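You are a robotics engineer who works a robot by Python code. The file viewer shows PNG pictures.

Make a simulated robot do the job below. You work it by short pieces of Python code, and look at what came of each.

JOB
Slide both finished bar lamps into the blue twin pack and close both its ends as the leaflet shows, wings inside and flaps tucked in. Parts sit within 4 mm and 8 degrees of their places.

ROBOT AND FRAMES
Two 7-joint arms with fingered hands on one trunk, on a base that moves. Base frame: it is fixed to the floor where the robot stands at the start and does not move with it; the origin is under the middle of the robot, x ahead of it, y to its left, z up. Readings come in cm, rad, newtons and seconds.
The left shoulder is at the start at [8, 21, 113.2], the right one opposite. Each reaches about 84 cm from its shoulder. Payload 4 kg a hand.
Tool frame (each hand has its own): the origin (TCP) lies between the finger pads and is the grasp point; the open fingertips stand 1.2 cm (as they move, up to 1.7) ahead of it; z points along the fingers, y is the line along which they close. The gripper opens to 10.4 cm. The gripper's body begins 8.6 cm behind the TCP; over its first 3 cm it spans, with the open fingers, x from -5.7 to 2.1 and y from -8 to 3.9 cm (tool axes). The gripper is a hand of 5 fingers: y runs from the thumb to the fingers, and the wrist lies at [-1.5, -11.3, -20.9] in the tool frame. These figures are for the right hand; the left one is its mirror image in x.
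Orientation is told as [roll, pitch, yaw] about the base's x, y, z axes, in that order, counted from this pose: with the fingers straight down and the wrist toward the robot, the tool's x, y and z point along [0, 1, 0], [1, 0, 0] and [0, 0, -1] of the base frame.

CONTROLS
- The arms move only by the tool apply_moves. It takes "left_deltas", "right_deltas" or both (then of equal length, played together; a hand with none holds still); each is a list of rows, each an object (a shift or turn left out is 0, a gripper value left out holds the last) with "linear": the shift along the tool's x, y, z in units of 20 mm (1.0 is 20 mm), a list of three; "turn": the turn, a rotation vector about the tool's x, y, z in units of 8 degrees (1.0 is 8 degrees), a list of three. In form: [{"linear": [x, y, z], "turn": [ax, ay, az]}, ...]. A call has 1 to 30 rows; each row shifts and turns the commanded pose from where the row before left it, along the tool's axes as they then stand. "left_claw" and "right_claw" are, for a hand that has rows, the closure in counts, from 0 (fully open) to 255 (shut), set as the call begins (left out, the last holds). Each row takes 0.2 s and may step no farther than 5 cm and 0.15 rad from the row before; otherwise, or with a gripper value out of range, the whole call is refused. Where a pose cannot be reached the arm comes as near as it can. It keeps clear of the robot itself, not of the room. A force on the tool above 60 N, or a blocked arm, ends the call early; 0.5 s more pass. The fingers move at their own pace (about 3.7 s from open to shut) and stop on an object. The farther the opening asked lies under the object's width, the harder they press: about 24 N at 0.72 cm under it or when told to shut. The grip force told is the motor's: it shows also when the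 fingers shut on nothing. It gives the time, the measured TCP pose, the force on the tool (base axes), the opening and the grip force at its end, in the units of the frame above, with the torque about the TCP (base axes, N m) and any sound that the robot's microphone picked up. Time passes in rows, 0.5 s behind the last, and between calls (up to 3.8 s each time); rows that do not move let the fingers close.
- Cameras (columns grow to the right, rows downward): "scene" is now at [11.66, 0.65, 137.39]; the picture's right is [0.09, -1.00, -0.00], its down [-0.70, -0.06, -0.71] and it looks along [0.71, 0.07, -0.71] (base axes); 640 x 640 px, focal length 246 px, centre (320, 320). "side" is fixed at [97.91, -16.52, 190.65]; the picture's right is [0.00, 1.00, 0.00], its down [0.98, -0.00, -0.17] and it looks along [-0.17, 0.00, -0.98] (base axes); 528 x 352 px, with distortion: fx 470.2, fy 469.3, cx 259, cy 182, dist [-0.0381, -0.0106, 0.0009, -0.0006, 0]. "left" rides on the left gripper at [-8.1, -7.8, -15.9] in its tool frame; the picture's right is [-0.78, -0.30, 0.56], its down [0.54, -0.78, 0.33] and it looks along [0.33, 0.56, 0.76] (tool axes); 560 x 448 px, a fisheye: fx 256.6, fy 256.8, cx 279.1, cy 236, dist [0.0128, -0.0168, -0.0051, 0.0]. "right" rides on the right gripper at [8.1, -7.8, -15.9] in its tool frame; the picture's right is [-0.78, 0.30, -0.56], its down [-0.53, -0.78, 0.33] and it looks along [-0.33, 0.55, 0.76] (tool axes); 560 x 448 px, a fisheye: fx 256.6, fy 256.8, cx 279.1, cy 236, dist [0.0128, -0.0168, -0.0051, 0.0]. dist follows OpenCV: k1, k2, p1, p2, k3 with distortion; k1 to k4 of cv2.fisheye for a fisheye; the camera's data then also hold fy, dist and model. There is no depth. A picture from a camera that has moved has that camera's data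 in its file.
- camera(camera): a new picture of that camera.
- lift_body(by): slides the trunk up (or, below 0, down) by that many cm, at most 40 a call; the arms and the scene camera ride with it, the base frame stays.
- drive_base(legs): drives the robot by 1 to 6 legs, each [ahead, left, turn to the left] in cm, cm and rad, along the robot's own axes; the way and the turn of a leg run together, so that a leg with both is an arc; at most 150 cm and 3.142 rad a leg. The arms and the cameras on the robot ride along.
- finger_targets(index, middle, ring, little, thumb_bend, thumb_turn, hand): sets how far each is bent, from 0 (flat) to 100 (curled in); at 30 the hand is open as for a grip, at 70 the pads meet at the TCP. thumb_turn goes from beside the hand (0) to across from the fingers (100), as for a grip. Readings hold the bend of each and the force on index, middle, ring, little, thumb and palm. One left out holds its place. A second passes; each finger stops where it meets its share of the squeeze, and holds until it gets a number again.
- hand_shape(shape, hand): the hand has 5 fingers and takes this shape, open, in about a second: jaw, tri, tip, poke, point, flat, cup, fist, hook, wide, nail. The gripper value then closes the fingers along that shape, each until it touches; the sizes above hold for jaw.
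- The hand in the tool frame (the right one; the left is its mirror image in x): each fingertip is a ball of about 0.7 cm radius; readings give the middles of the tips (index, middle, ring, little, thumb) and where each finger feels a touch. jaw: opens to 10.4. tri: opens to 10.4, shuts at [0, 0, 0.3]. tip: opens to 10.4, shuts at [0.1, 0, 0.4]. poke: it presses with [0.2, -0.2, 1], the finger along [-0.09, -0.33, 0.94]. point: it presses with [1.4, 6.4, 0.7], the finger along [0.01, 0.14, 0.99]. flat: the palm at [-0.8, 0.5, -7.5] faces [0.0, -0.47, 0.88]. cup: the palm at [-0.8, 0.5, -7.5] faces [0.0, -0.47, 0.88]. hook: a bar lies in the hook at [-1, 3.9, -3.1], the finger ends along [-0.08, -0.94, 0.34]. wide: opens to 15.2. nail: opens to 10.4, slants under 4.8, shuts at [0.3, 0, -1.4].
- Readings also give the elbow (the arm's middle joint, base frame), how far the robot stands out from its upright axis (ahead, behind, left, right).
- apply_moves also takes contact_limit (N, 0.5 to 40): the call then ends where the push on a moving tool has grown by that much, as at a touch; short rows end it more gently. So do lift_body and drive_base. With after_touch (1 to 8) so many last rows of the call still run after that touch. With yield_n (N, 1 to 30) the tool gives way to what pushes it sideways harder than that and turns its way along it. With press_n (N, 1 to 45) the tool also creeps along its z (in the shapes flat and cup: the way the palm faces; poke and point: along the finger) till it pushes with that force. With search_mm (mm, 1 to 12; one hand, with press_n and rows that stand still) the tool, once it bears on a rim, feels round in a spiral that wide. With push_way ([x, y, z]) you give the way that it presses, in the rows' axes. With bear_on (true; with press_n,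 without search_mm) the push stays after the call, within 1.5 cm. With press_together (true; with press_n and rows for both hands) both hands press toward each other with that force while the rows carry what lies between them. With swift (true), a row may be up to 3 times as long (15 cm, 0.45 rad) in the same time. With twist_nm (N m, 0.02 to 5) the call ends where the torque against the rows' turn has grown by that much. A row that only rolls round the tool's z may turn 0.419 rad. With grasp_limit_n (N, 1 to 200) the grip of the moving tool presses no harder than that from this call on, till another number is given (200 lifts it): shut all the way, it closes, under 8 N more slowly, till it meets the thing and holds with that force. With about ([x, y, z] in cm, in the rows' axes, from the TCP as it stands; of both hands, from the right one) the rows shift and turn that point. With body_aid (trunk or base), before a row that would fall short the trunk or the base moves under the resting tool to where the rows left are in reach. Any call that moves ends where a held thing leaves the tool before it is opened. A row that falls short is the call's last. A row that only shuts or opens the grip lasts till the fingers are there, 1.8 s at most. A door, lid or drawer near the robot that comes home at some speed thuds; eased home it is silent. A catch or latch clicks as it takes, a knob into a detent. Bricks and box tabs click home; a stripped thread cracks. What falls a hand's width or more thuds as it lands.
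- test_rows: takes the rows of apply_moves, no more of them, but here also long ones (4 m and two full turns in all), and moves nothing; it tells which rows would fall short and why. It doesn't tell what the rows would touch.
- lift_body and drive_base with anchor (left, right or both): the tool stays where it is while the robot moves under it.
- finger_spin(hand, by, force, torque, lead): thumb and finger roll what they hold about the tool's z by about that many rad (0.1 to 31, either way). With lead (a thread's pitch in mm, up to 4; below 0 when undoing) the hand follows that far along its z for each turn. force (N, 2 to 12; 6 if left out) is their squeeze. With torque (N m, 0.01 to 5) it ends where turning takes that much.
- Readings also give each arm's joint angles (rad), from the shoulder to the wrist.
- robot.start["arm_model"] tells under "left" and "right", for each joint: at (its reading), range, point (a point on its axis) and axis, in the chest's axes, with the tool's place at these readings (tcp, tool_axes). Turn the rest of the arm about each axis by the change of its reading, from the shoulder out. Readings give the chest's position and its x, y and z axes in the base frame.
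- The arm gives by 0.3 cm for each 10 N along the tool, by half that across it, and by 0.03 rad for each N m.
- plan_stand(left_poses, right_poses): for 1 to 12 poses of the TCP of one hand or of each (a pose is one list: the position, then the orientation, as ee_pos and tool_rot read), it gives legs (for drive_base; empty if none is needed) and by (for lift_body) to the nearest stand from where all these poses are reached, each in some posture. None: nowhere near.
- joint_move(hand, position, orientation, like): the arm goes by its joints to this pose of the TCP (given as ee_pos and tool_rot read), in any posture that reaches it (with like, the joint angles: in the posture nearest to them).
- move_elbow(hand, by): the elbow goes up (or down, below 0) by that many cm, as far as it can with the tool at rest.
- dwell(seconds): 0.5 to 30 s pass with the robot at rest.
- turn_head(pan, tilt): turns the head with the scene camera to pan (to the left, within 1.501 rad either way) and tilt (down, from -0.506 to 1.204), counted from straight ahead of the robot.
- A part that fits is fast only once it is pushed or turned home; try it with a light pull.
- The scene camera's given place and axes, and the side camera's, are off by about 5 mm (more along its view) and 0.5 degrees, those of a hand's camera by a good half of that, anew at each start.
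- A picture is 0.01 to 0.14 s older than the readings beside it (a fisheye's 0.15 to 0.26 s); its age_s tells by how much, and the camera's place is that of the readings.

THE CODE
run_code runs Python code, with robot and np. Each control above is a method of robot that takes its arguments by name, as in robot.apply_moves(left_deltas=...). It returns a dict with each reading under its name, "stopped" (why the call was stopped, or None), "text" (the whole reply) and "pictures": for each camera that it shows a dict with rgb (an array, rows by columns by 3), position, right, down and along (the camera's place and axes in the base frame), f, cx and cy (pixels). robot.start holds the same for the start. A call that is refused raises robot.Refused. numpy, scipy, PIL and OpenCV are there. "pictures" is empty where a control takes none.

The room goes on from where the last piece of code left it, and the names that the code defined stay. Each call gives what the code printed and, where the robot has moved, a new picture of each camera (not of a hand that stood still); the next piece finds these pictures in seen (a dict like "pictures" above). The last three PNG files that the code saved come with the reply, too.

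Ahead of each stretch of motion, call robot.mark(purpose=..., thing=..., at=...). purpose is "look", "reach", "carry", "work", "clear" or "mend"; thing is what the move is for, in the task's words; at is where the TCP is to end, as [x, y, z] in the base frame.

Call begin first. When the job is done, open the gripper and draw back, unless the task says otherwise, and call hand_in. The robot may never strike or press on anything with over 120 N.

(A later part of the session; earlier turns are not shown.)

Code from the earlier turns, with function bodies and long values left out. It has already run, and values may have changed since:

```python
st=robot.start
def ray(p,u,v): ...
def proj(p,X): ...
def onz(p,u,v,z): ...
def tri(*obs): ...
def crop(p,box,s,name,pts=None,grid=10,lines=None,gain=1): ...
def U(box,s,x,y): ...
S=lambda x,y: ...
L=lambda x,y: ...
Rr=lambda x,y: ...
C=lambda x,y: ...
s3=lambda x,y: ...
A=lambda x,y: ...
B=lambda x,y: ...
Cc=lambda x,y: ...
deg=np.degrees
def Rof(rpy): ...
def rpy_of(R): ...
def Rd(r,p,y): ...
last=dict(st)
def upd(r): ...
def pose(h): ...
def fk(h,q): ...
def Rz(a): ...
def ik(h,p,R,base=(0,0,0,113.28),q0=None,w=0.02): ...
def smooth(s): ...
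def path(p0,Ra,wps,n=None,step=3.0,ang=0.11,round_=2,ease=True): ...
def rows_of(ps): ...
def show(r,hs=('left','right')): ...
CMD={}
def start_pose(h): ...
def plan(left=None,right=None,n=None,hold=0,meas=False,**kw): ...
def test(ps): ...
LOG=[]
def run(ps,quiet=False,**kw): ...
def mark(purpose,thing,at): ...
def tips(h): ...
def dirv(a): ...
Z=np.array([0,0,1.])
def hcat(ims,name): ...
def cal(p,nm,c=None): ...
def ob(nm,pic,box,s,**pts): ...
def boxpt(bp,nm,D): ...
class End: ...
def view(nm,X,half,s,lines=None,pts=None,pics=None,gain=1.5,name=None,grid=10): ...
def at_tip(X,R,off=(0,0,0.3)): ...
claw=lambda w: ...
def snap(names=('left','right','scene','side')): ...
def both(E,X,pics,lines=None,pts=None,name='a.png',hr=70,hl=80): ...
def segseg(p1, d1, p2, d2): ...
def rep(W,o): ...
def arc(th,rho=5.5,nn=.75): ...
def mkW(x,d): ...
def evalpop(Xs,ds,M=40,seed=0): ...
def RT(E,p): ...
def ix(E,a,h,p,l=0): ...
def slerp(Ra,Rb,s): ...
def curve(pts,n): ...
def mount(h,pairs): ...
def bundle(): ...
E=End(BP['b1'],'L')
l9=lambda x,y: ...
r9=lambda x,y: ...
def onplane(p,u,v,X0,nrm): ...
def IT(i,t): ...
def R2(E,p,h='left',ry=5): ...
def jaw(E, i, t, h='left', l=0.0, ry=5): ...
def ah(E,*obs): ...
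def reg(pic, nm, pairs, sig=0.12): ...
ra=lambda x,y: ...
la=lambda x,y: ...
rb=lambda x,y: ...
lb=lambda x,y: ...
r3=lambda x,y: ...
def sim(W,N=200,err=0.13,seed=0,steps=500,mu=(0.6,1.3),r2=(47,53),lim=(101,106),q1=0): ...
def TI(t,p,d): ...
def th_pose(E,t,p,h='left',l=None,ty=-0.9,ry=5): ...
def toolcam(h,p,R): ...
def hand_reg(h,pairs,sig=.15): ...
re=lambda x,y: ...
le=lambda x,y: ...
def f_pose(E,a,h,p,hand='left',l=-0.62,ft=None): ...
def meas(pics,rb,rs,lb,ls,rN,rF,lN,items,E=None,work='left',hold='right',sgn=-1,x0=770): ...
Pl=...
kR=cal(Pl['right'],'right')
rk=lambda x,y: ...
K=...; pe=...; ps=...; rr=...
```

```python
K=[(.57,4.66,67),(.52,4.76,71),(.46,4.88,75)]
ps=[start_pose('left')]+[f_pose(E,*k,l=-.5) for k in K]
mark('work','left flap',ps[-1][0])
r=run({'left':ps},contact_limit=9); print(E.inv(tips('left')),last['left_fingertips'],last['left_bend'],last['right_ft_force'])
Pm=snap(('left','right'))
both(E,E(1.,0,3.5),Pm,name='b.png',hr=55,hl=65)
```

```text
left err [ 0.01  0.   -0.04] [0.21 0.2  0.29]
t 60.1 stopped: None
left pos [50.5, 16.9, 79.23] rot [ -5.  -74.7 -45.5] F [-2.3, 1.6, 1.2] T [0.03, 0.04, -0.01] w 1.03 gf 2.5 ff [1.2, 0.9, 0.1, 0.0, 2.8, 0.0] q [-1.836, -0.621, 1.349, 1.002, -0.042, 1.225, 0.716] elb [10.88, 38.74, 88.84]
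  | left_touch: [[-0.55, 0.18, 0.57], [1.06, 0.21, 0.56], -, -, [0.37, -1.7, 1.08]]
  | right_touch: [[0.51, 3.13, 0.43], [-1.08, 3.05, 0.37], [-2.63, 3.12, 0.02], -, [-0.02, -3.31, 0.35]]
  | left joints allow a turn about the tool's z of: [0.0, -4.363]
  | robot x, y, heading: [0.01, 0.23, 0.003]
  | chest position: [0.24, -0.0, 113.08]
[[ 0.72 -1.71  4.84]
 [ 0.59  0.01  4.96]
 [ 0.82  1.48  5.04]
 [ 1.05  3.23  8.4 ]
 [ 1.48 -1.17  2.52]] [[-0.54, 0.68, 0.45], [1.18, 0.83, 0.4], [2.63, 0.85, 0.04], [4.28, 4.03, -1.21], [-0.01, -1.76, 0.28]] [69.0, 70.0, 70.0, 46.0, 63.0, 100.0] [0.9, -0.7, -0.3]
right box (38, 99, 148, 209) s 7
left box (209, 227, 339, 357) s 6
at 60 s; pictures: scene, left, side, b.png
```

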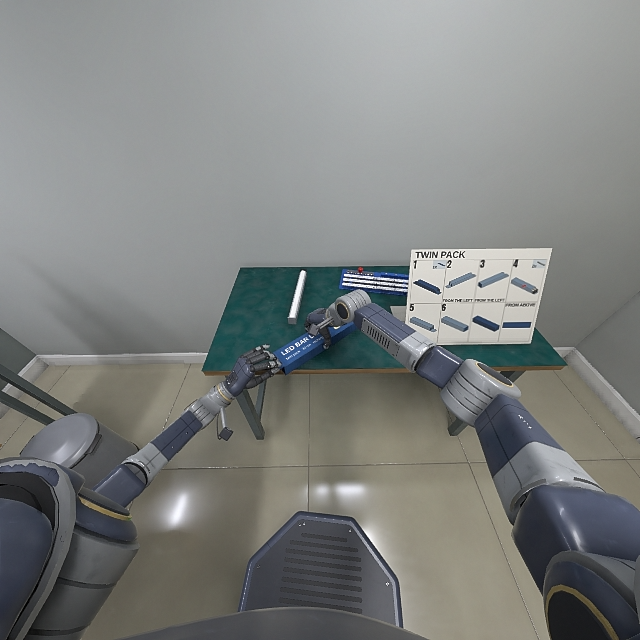

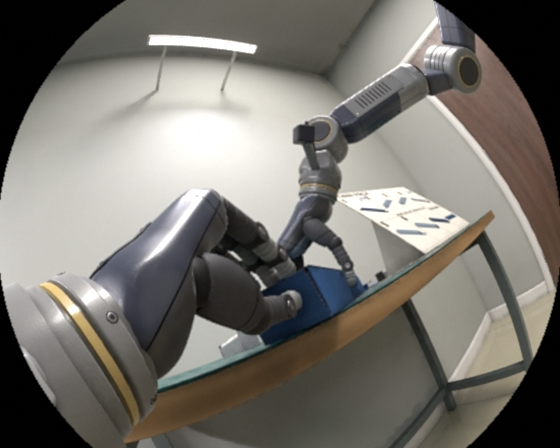

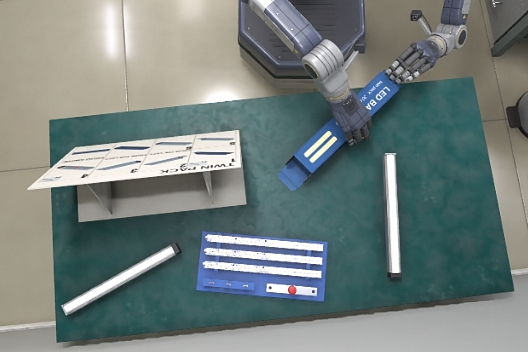

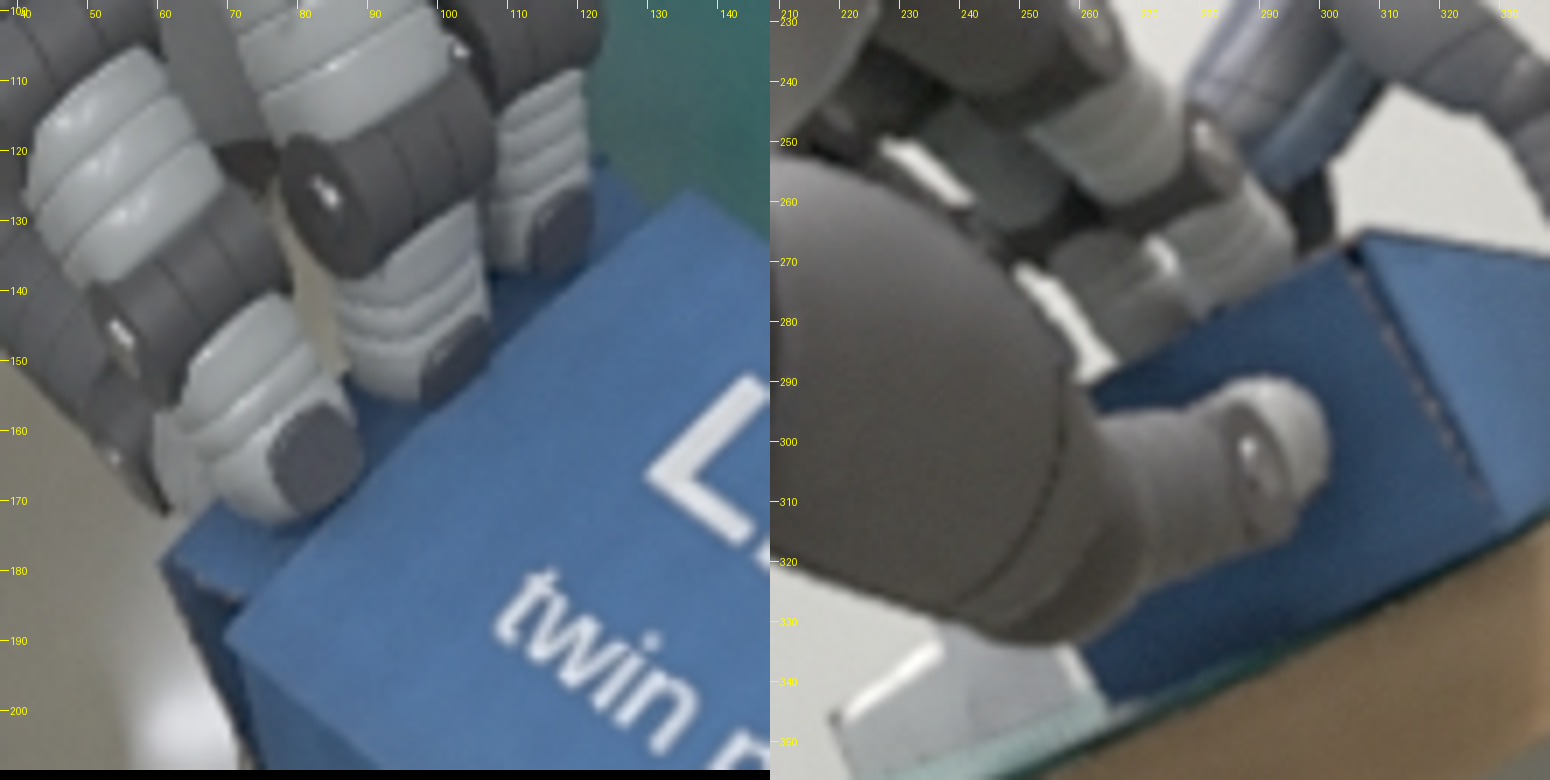

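```python
K=[(.4,5.3,73),(.1,5.7,70),(-.25,5.9,67),(-.55,5.95,66),(-.8,5.95,66),(-1.05,5.95,66),(-1.3,5.95,66)]
ps=[start_pose('left')]+[f_pose(E,*k,l=-.5) for k in K]
mark('work','left flap',ps[-1][0])
r=run({'left':ps},contact_limit=6); print(E.inv(tips('left')),last['left_fingertips'],last['right_ft_force'])
Pn=snap(('left','right'))
both(E,E(0,0,3.5),Pn,name='b.png',hr=55,hl=65)
```

```text
left err [-0.62  0.63 -0.18] [0.14 0.26 0.31]
t 62.0 stopped: stopped in row 6 (left hand): the force on the tool changed by as much as was asked; the commanded pose now lies on the row's line, as far along as the tool got
left pos [51.05, 16.32, 80.29] rot [ -5.2 -65.7 -45.3] F [-1.4, 1.8, 0.0] T [0.02, 0.02, 0.0] w 0.95 gf 1.4 ff [0.0, 2.0, 0.1, 0.0, 0.6, 0.0] q [-1.754, -0.719, 1.262, 1.211, -0.084, 0.974, 0.805] elb [10.19, 41.24, 90.74]
  | left_touch: [-, [1.52, 0.07, 1.03], -, -, [0.06, -1.37, 0.91]]
  | right_touch: [[0.54, 3.24, 0.41], [-1.14, 3.09, 0.4], [-2.7, 3.12, 0.01], -, [-0.06, -3.39, 0.33]]
  | left joints allow a turn about the tool's z of: [0.175, -3.316]
  | robot x, y, heading: [0.01, 0.23, 0.003]
  | chest position: [0.25, 0.01, 113.08]
  | stopped in row 6 (left hand): the force on the tool changed by as much as was asked; the commanded pose now lies on the row's line, as far along as the tool got
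[[-0.18 -1.82  5.82]
 [ 0.04 -0.01  5.43]
 [-0.09  1.47  6.01]
 [-0.39  3.23  9.36]
 [ 0.85 -1.23  3.67]] [[-0.64, 0.7, 0.47], [1.16, 0.26, 0.28], [2.63, 0.85, 0.04], [4.28, 4.03, -1.21], [-0.05, -1.68, 0.36]] [1.7, -2.5, 0.1]
right box (45, 107, 155, 217) s 7
left box (216, 240, 346, 370) s 6
at 62 s; pictures: scene, left, side, b.png
```

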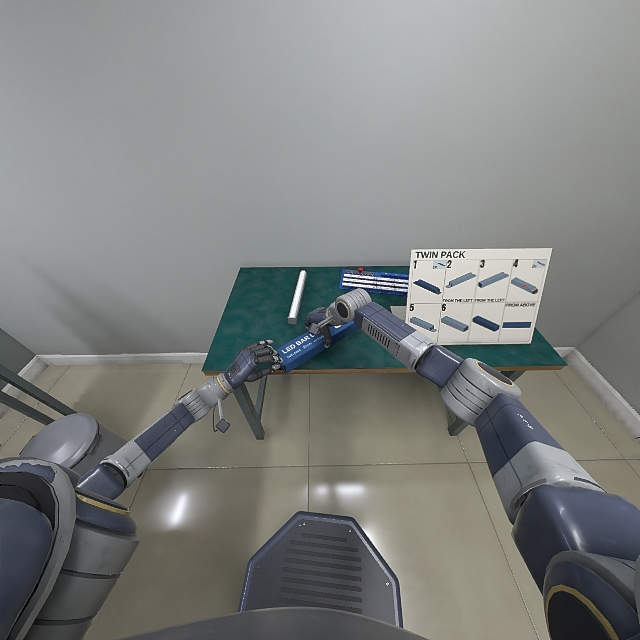

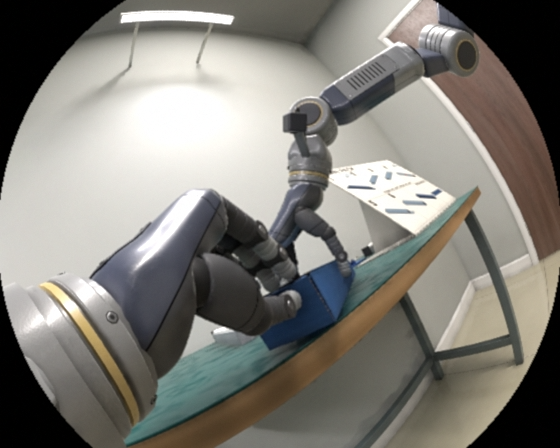

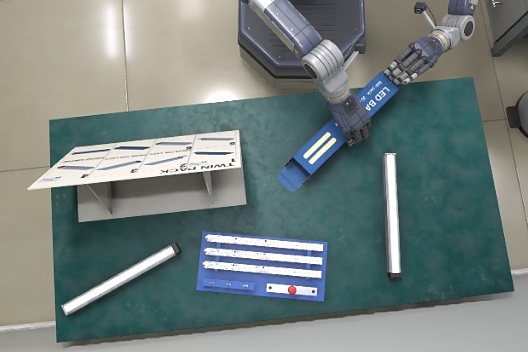

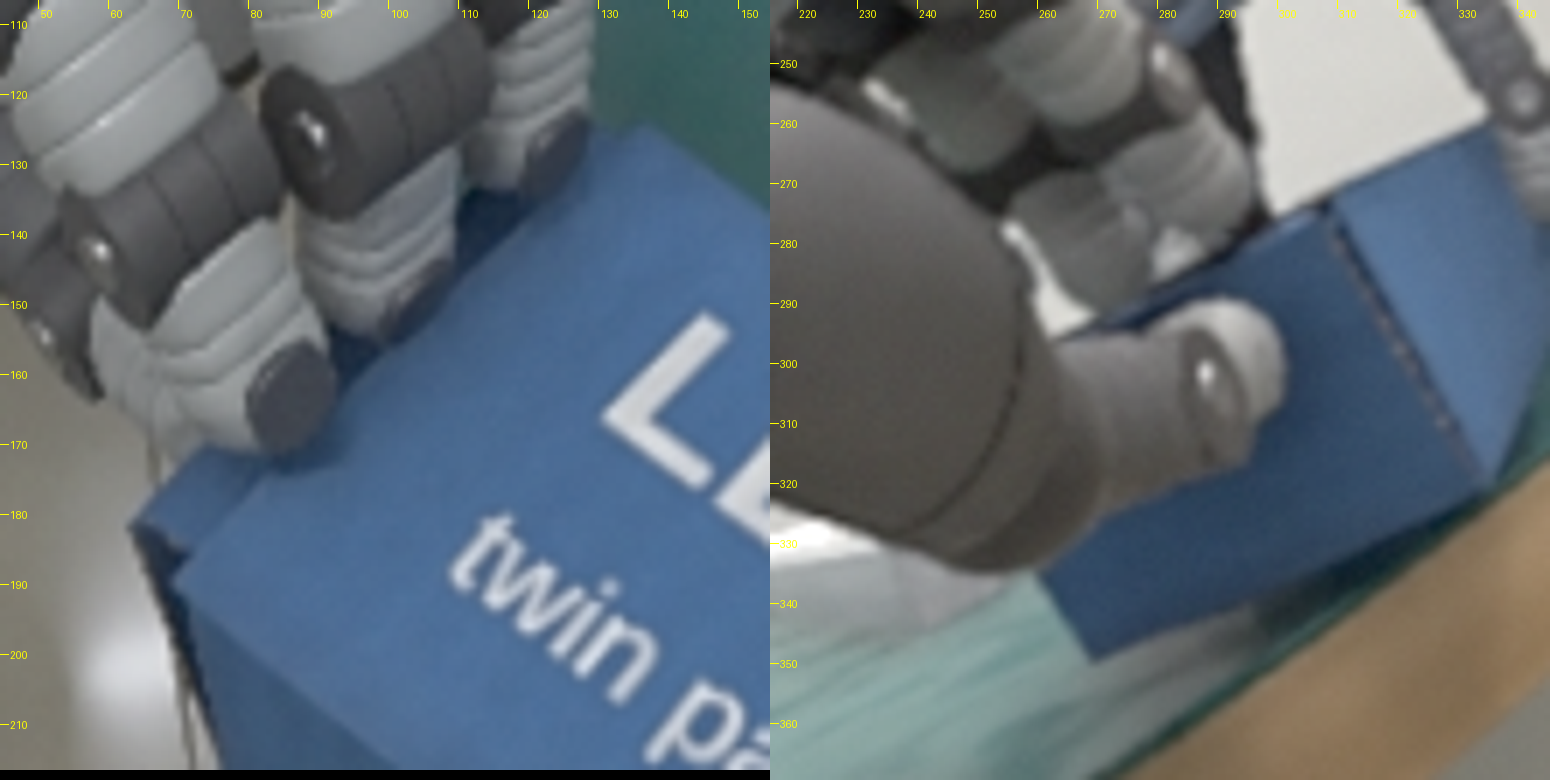

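```python
mark('work','left flap',pose('left')[0])
r=upd(robot.finger_targets(index=54,middle=54,ring=54,hand='left')); show(r,['left']); print(E.inv(tips('left')),last['left_fingertips'],last['left_bend'])
Pn=snap(('left','right'))
both(E,E(0,0,3.5),Pn,E.wire(None,None,None),name='b.png',hr=55,hl=65)
```

```text
t 63.3 stopped: None
left pos [51.04, 16.31, 80.29] rot [ -5.2 -65.8 -45.2] F [-2.4, 2.6, -0.4] T [0.03, 0.09, 0.01] w 2.02 gf 1.6 ff [0.0, 0.0, 0.1, 0.0, 2.5, 0.0] q [-1.756, -0.721, 1.262, 1.211, -0.084, 0.974, 0.806] elb [9.64, 41.34, 91.0]
  | left_touch: [-, -, -, -, [0.2, -1.71, 1.0]]
  | right_touch: [[0.59, 3.22, 0.34], [-1.19, 3.16, 0.35], [-2.7, 3.06, -0.03], -, [0.05, -3.33, 0.32]]
  | robot x, y, heading: [0.01, 0.23, 0.003]
  | chest position: [0.26, 0.01, 113.08]
[[-0.52 -1.65  6.64]
 [-0.47 -0.24  6.45]
 [-0.46  1.6   6.97]
 [-0.38  3.11  9.34]
 [ 0.97 -1.13  3.47]] [[-0.46, 1.59, 0.43], [0.95, 1.4, 0.35], [2.76, 1.88, -0.03], [4.17, 4.01, -1.19], [0.07, -1.91, 0.33]] [63.0, 66.0, 63.0, 46.0, 62.0, 100.0]
right box (46, 106, 156, 216) s 7
left box (216, 240, 346, 370) s 6
at 63 s; pictures: scene, left, side, b.png
```

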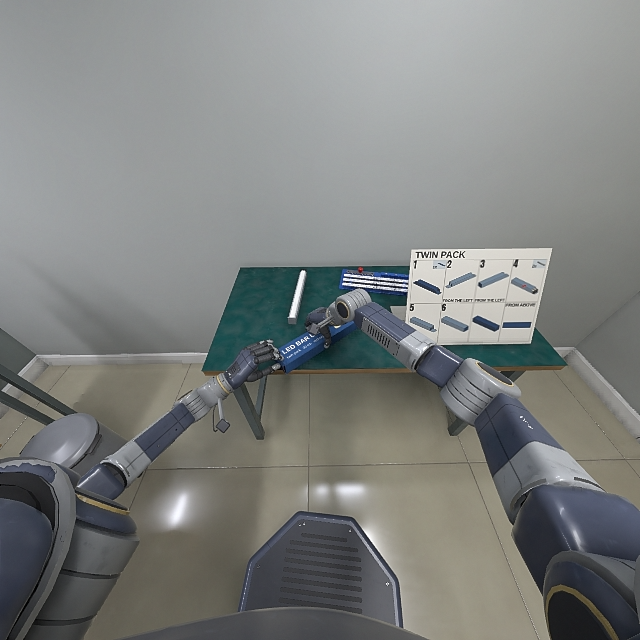

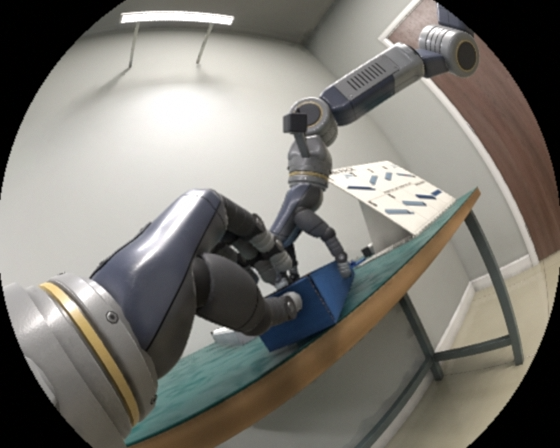

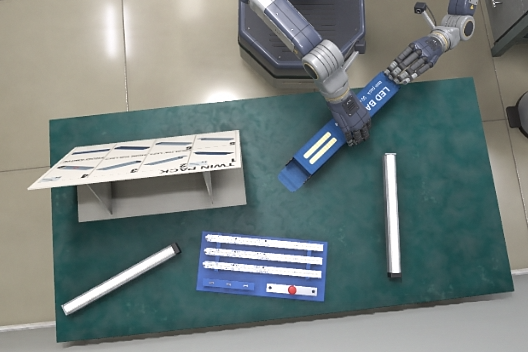

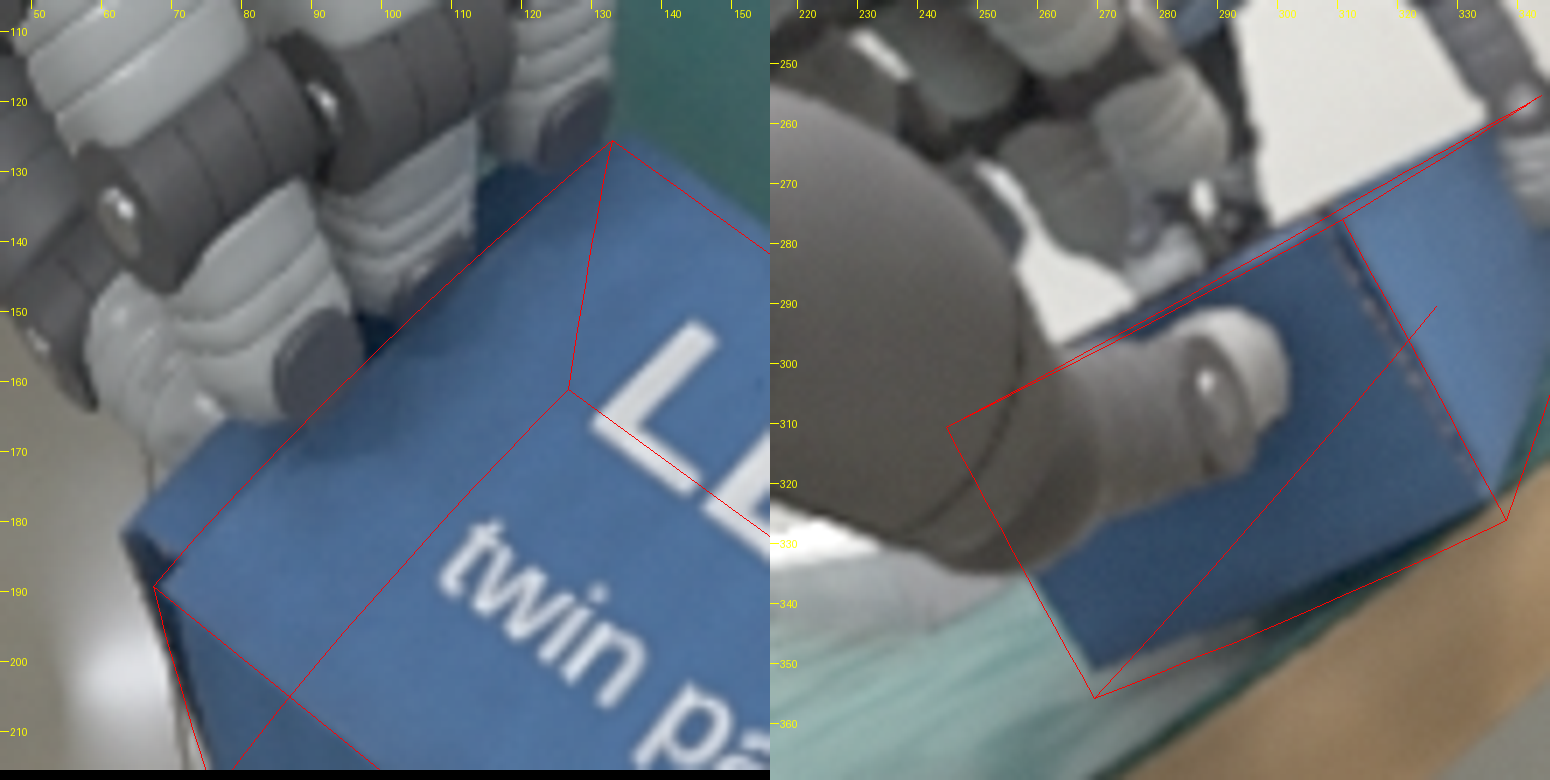

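```python
pc,Rc=pose('left'); tg=pc-1.5*E.a-0.35*Z
mark('work','left flap',tg)
r=run(plan(left=[(tg,Rc)],n=8,ease=False,meas=True),contact_limit=7); print(E.inv(tips('left')),last['left_fingertips'],last['right_ft_force'])
Po=snap(('left','right'))
both(E,E(0,0,3.5),Po,name='b.png',hr=55,hl=65)
```

```text
left err [-0.33  0.49  0.33] [0.15 0.25 0.02]
t 65.4 stopped: stopped in row 8 (left hand): the force on the tool changed by as much as was asked; the commanded pose now lies on the row's line, as far along as the tool got
left pos [51.76, 15.73, 80.27] rot [ -5.4 -65.5 -45. ] F [-1.4, 2.1, 0.3] T [0.05, 0.08, 0.0] w 3.16 gf 1.8 ff [0.0, 0.0, 0.0, 0.1, 2.6, 0.1] q [-1.794, -0.716, 1.283, 1.197, -0.079, 0.956, 0.803] elb [10.88, 41.16, 91.0]
  | left_touch: [-, -, -, -, [0.58, -1.98, 1.17]]
  | right_touch: [[0.59, 3.3, 0.45], [-1.21, 3.07, 0.45], [-2.7, 3.12, 0.04], -, [-0.08, -3.32, 0.27]]
  | left joints allow a turn about the tool's z of: [0.175, -3.491]
  | robot x, y, heading: [0.01, 0.23, 0.003]
  | chest position: [0.27, -0.0, 113.08]
  | stopped in row 8 (left hand): the force on the tool changed by as much as was asked; the commanded pose now lies on the row's line, as far along as the tool got
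[[-1.9  -1.65  7.64]
 [-1.94 -0.    7.55]
 [-1.76  1.63  7.73]
 [-1.32  3.22  9.31]
 [ 0.05 -0.95  3.5 ]] [[-0.58, 2.71, 0.43], [1.07, 2.65, 0.37], [2.67, 2.75, -0.01], [4.17, 4.01, -1.19], [0.14, -1.86, 0.31]] [2.4, -2.5, -0.4]
right box (40, 102, 150, 212) s 7
left box (215, 242, 345, 372) s 6
at 65 s; pictures: scene, right, left, side, b.png
```

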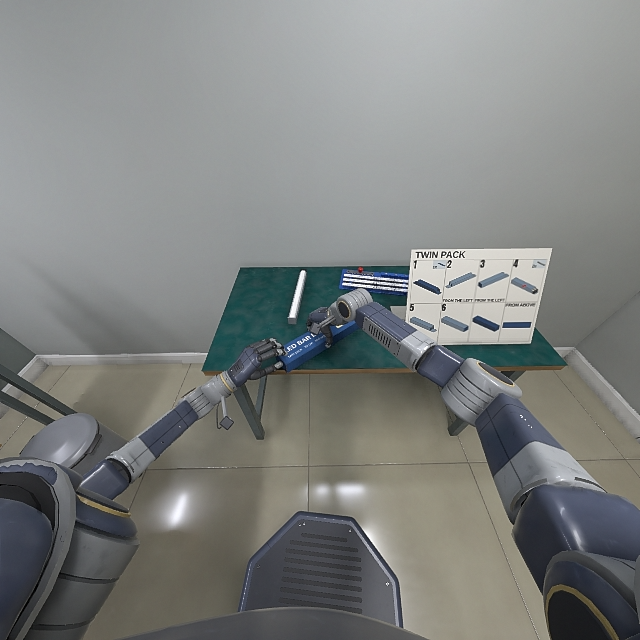

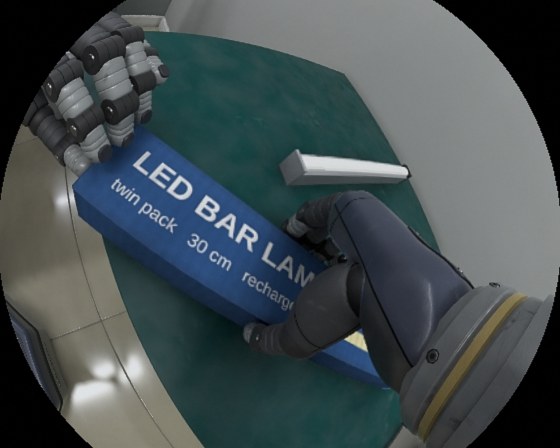

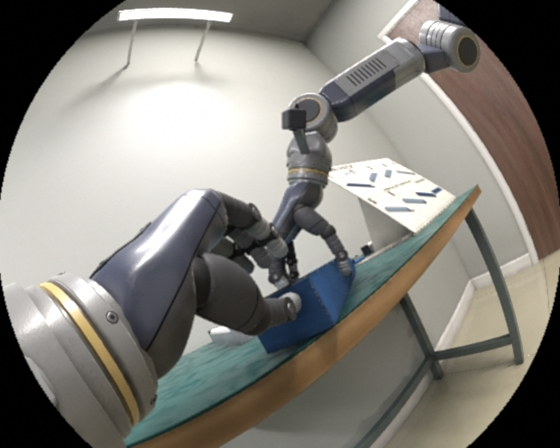

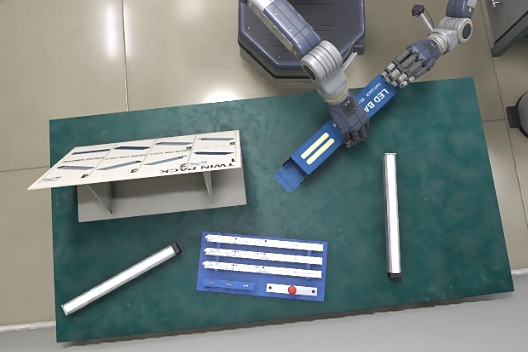

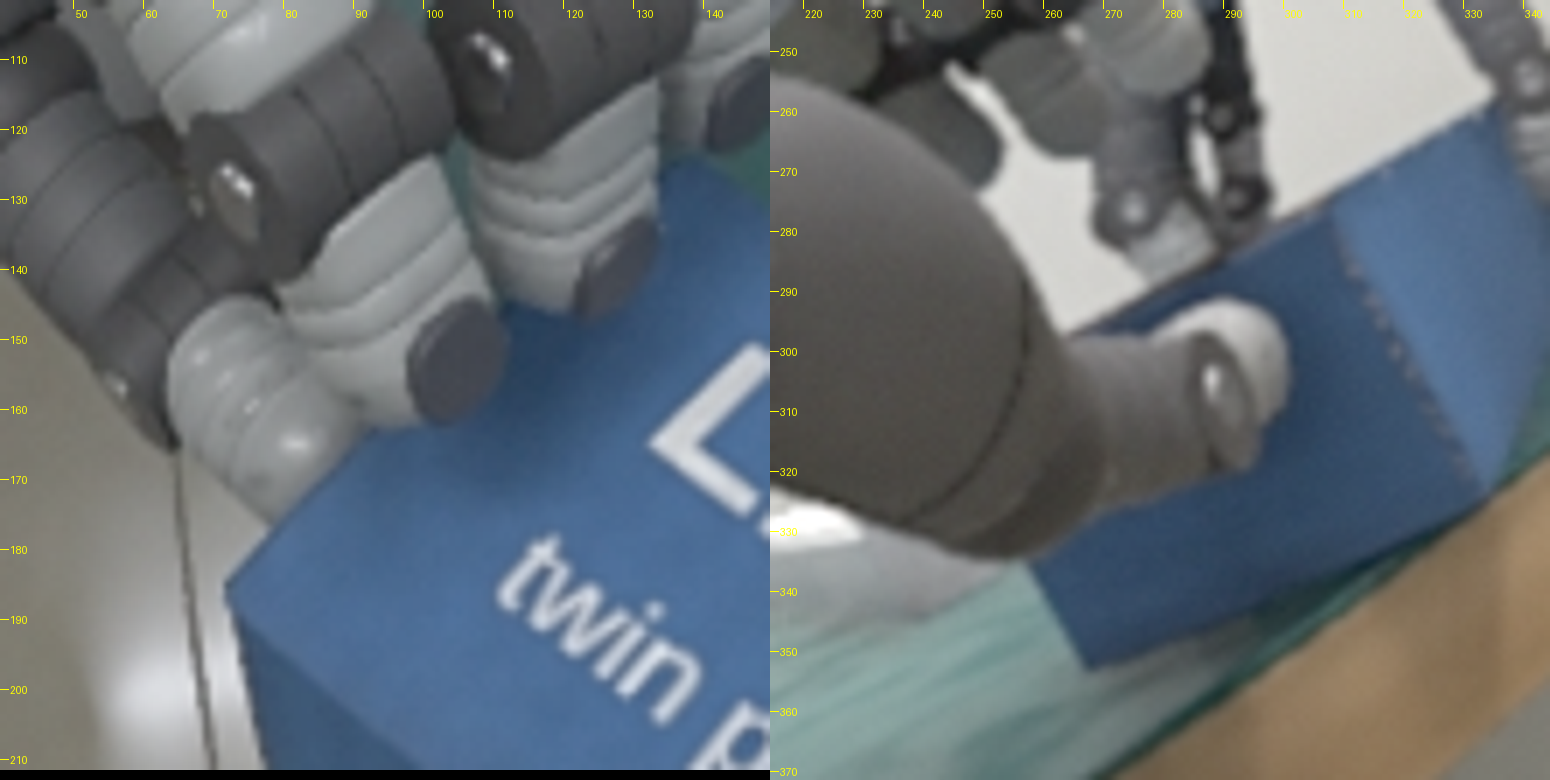

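```python
print([l for x in LOG[-3:] for l in x['text'].split('\n') if 'click' in l or 'sound' in l or 'heard' in l], [k for k in LOG[-1] if k not in st])
pc,Rc=pose('left'); tg=pc+3.5*E.a+1.5*Z
mark('clear','left flap',tg)
r=run(plan(left=[(tg,R2(E,52))],n=4,meas=True)); print(last['right_ee_pos'],deg(last['right_tool_rot']))
Pp=snap(('left','right'))
both(E,E(0,0,3),Pp,name='b.png',hr=55,hl=50)
```

```text
[] ['left_touch', 'right_touch', "left joints allow a turn about the tool's z of", 'stopped in row 8 (left hand)']
left err [-0.08 -0.08 -0.11] [-0.14 -0.39 -0.06]
t 66.6 stopped: None
left pos [49.24, 18.16, 81.66] rot [ -4.7 -52.4 -46.1] F [-0.9, 0.2, -0.2] T [0.01, 0.01, 0.01] w 2.98 gf 0.0 ff [0.0, 0.0, 0.1, 0.0, 0.1, 0.0] q [-1.658, -0.935, 1.155, 1.461, -0.155, 0.717, 0.997] elb [8.22, 45.79, 96.18]
  | right_touch: [[0.59, 3.2, 0.43], [-1.15, 3.14, 0.38], [-2.76, 3.01, -0.07], -, [0.12, -3.3, 0.26]]
  | left joints allow a turn about the tool's z of: [0.524, -1.92]
  | robot x, y, heading: [0.01, 0.23, 0.003]
  | chest position: [0.18, 0.11, 113.15]
[63.2, 5.66, 77.98] [-0.4   0.06 45.15]
right box (39, 107, 149, 217) s 7
left box (250, 256, 350, 356) s 8
at 67 s; pictures: scene, left, side, b.png
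```

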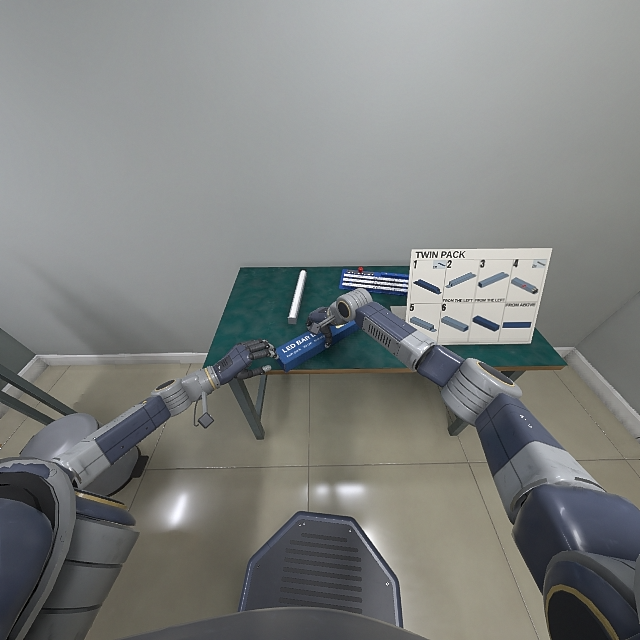

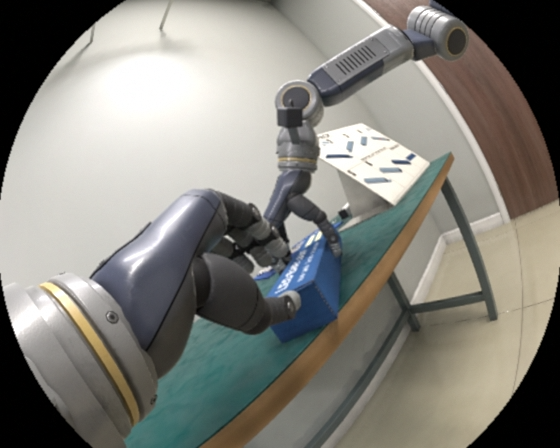

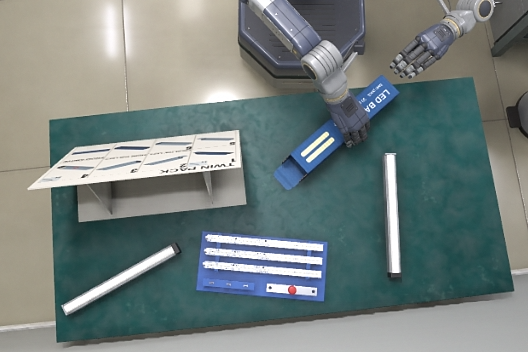

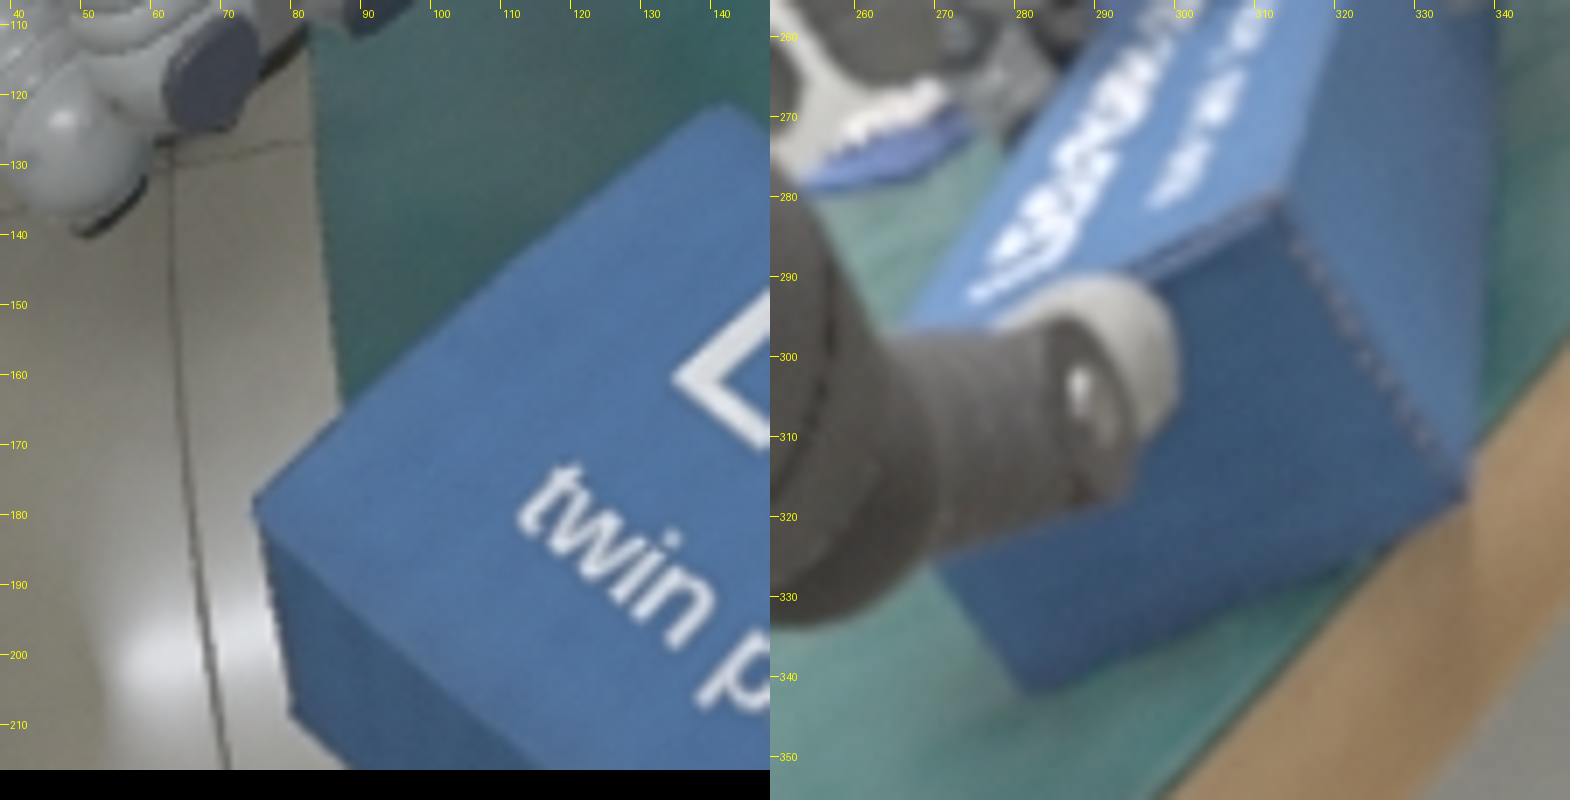

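```python
CMD.pop('right',None)
pr,Rr_=pose('right'); pl_,Rl_=start_pose('left')
ps=plan(left=[(pl_+[-3,4,4],slerp(Rl_,Rd(0,-10,-35),.4)),([45,27,91],Rd(0,-10,-35))],
        right=[([62.5,5.3,82],Rd(0,0,36)),([60,3,83.5],Rd(0,0,0)),([59,0,82],Rd(0,0,-43.2))],ang=.11,step=2.0)
test(ps)
test(plan(left=[([45,27,91],Rd(0,-10,-35)),([64,8,86],Rd(0,0,-45)),([66,6,77.6],Rd(0,0,-45))],step=4,ang=.14))
view('side',[63,5,78],75,7,name='c.png',gain=1,pics=snap(('side',)))
```

```text
n 17 every row is in reach
left fingertips at the last pose, as now bent (base frame): [[46.8, 24.9, 90.9], [47.8, 26.2, 90.9], [48.7, 27.6, 91.3], [50.3, 28.3, 92.7], [43.6, 27.9, 90.2]]
right fingertips at the last pose, as now bent (base frame): [[62.0, -2.1, 81.4], [60.8, -3.4, 81.4], [59.6, -4.5, 81.8], [59.2, -6.0, 83.0], [56.2, 2.6, 81.5]]
n 17 left hand would fall short: row 9, 10, 11, 12, 13, 14, 15, 16, 17 (row 9: joint 1, 2 at its end (1 is at the shoulder); short by 3.1 cm and 0.035 rad; another posture of the arm reaches the last pose; with body_aid the robot looks for a place from which the rows are in reach)
left fingertips at the last pose, as now bent (base frame): [[67.4, 3.5, 77.2], [68.6, 4.6, 77.2], [69.8, 5.8, 77.6], [71.7, 6.0, 78.9], [64.7, 7.1, 77.3]]
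side box (268, 47, 418, 197) s 7
at 67 s; pictures: scene, side, c.png
```

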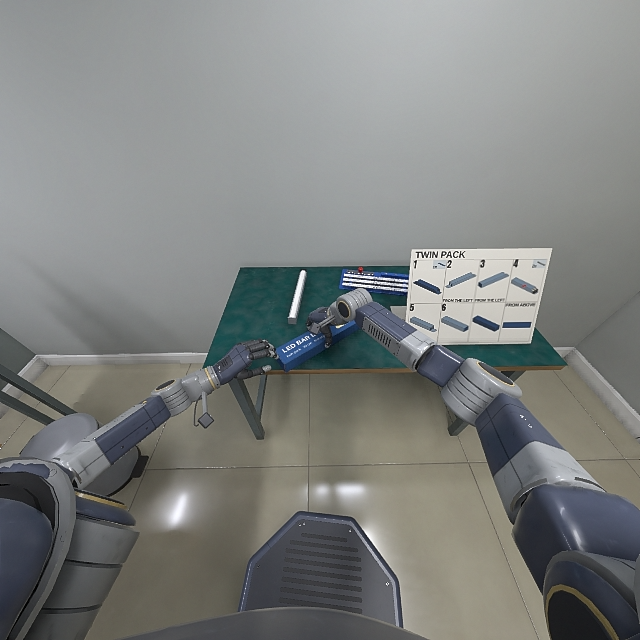

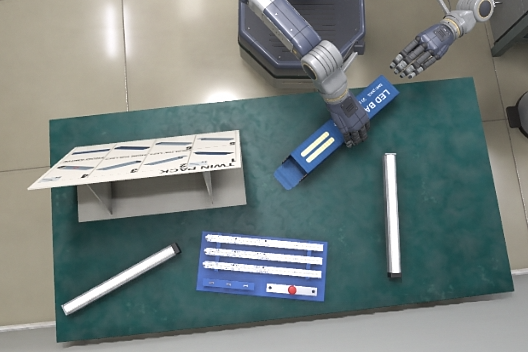

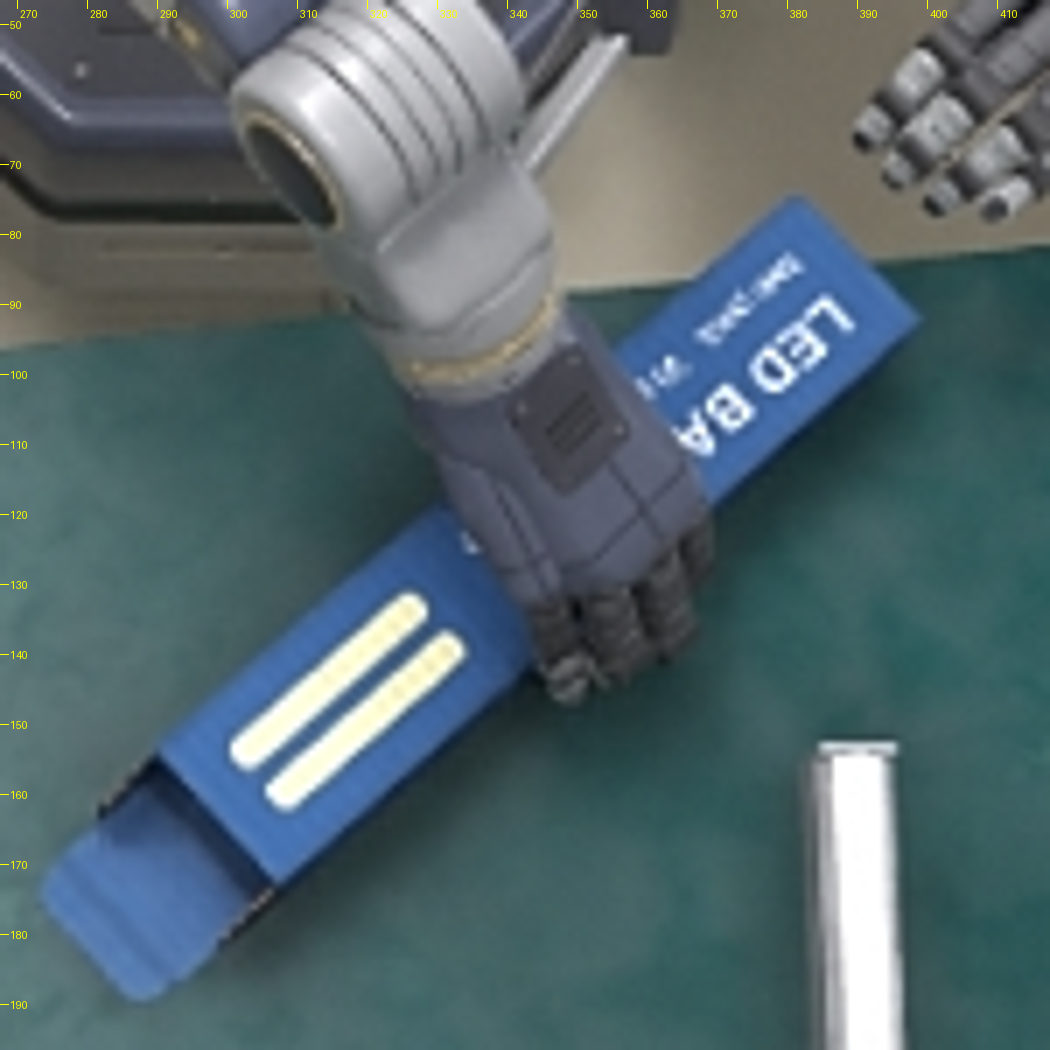

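```python
sC=cal(seen['side'],'side'); sp=lambda x,y,z:onz(sC,*U((268,47),7,x,y),z)
m1=(sp(157,752,79.3)+sp(279,884,79.3))/2; m2=(sp(797,192,80.1)+sp(921,317,80.1))/2
print(m1,m2,(m1+m2)/2,deg(np.arctan2(*(m2-m1)[1::-1])),np.linalg.norm(m2-m1))
qa=np.array(last['left_joint angles'])
def jpath(h,qa,qb,base=(0.3,0,0,113.2)):
    out=[]
    for s in np.linspace(0,1,9):
        p,R,pts=fk(h,qa+(qb-qa)*s); c=np.array([base[0],base[1],base[3]]); Rb=Rz(base[2]); out.append(np.r_[Rb@p+c,Rb@pts[3]+c,Rb@pts[5]+c])
    return np.array(out)
for tgt,R_,q0 in [([46,30,92],Rd(0,-10,-35),[0,.5,.8,1.8,0,-1.3,-.5]),([50,30,92],Rd(0,-10,-35),[-.5,.2,.8,1.8,0,-1.3,0]),([48,30,92],Rd(0,-10,-35),[-.8,.3,1.2,1.8,0,-1.3,0])]:
    qb,e,pts=ik('left',tgt,R_,q0=q0); print(qb,e); print(jpath('left',qa,qb).round(0))
```

```text
[73.91 -6.61 79.3 ] [53.35 16.62 80.1 ] [63.63  5.01 79.7 ] 131.49875853592837 31.03078295394406
[ 0.4   0.57  0.27  1.86  0.7  -2.01 -0.82] 8.379887040922702e-05
[[ 49.  18.  82.   8.  46.  96.  35.  37.  86.]
 [ 50.  23.  76.   3.  42.  92.  30.  35.  82.]
 [ 49.  26.  70.  -0.  36.  88.  28.  31.  80.]
 [ 48.  26.  67.  -1.  30.  86.  29.  28.  81.]
 [ 48.  23.  67.   2.  24.  84.  32.  26.  85.]
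 [ 49.  21.  72.   6.  21.  83.  35.  27.  90.]
 [ 51.  22.  78.  12.  20.  83.  37.  31.  96.]
 [ 50.  25.  86.  18.  22.  85.  37.  35. 103.]
 [ 46.  30.  92.  22.  26.  87.  35.  40. 111.]]
[ 0.14  0.71  0.55  1.73  0.46 -2.01 -0.97] 5.212674267897603e-05
[[ 49.  18.  82.   8.  46.  96.  35.  37.  86.]
 [ 51.  23.  76.   4.  41.  91.  31.  35.  82.]
 [ 51.  26.  71.   1.  35.  88.  30.  31.  80.]
 [ 50.  27.  67.   1.  29.  85.  31.  28.  81.]
 [ 50.  25.  66.   4.  23.  84.  34.  26.  84.]
 [ 51.  23.  70.   9.  19.  83.  37.  27.  89.]
 [ 52.  23.  76.  15.  18.  84.  40.  30.  95.]
 [ 52.  25.  84.  21.  19.  86.  41.  35. 103.]
 [ 50.  30.  92.  26.  23.  89.  39.  40. 111.]]
[ 0.27  0.63  0.4   1.8   0.6  -2.01 -0.88] 0.00013149229809551968
[[ 49.  18.  82.   8.  46.  96.  35.  37.  86.]
 [ 51.  23.  76.   3.  41.  92.  31.  35.  82.]
 [ 50.  26.  70.   0.  36.  88.  29.  31.  80.]
 [ 49.  26.  67.   0.  29.  85.  30.  28.  81.]
 [ 49.  24.  67.   3.  24.  84.  33.  26.  84.]
 [ 50.  22.  71.   7.  20.  83.  36.  27.  89.]
 [ 51.  22.  77.  13.  19.  84.  38.  30.  96.]
 [ 51.  25.  85.  19.  20.  85.  39.  35. 103.]
 [ 48.  30.  92.  24.  25.  88.  37.  40. 111.]]
at 67 s; pictures: none, as the robot has not moved
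```

```python
ps=plan(left=[([48,30,91],Rd(0,-40,-8))],
        right=[([62.5,5.3,82],Rd(0,0,36)),([60,3,83.5],Rd(0,0,0)),([59,0,81],Rd(0,0,-42.5))],ang=.11,step=2.0)
rr=test(ps)
if rr['text'].startswith('every'):
    mark('carry','blue twin pack',[59,0,81])
    r=run(ps,left_claw=20)
    mark('clear','left arm',pose('left')[0])
    r=upd(robot.move_elbow(hand='left',by=-15)); show(r,['left'])
```

```text
n 17 every row is in reach
left fingertips at the last pose, as now bent (base frame): [[50.1, 29.0, 92.3], [50.4, 30.7, 92.4], [50.4, 32.3, 92.7], [50.8, 33.8, 94.4], [46.8, 30.1, 89.5]]
right fingertips at the last pose, as now bent (base frame): [[62.0, -2.1, 80.4], [60.9, -3.3, 80.4], [59.7, -4.5, 80.8], [59.2, -6.0, 82.0], [56.2, 2.6, 80.5]]
left err [-0.01 -0.17 -0.04] [-0.06 -0.39 -0.42]
right err [-0.16  0.02 -0.13] [-0.2   0.03  0.16]
t 70.5 stopped: None
left pos [47.99, 29.83, 90.96] rot [  0.  -40.4  -8.4] F [-0.4, 0.1, 0.3] T [0.03, 0.02, -0.02] w 9.4 gf 0.1 ff [0.0, 0.1, 0.1, 0.1, 0.0, 0.0] q [-1.3, -1.15, 1.164, 2.103, -0.089, -0.26, 1.129] elb [-1.27, 46.93, 101.6]
right pos [58.84, 0.02, 80.87] rot [ -0.2  -0.1 -42.3] F [-0.9, -0.3, 0.2] T [-0.03, -0.01, -0.04] w 5.92 gf 9.1 ff [5.0, 2.7, 1.2, 0.0, 8.9, 0.1] q [-0.12, 1.11, -1.162, 0.995, 0.323, -1.717, 1.669] elb [34.42, -19.56, 99.18]
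  | right_touch: [[0.55, 3.17, 0.37], [-1.11, 3.08, 0.42], [-2.72, 3.05, 0.05], -, [0.0, -3.37, 0.36]]
  | left joints allow a turn about the tool's z of: [0.0, -1.222]
  | right joints allow a turn about the tool's z of: [0.698, -2.793]
  | robot x, y, heading: [0.01, 0.23, 0.003]
  | chest position: [0.19, 0.19, 113.11]
t 72.6 stopped: None
left pos [48.02, 29.82, 90.97] rot [ -0.1 -40.4  -8.4] F [-0.7, 0.6, 0.4] T [0.01, 0.0, -0.02] w 9.4 gf 0.1 ff [0.0, 0.0, 0.1, 0.0, 0.0, 0.0] q [-1.019, -0.464, 1.386, 2.101, 0.958, -0.67, -0.436] elb [-0.99, 31.62, 86.19]
  | right_touch: [[0.55, 3.16, 0.39], [-1.08, 3.1, 0.42], [-2.63, 3.13, 0.09], -, [0.08, -3.32, 0.29]]
  | robot x, y, heading: [0.01, 0.23, 0.003]
  | chest position: [0.21, 0.17, 113.1]
at 73 s; pictures: scene, right, left, side
```

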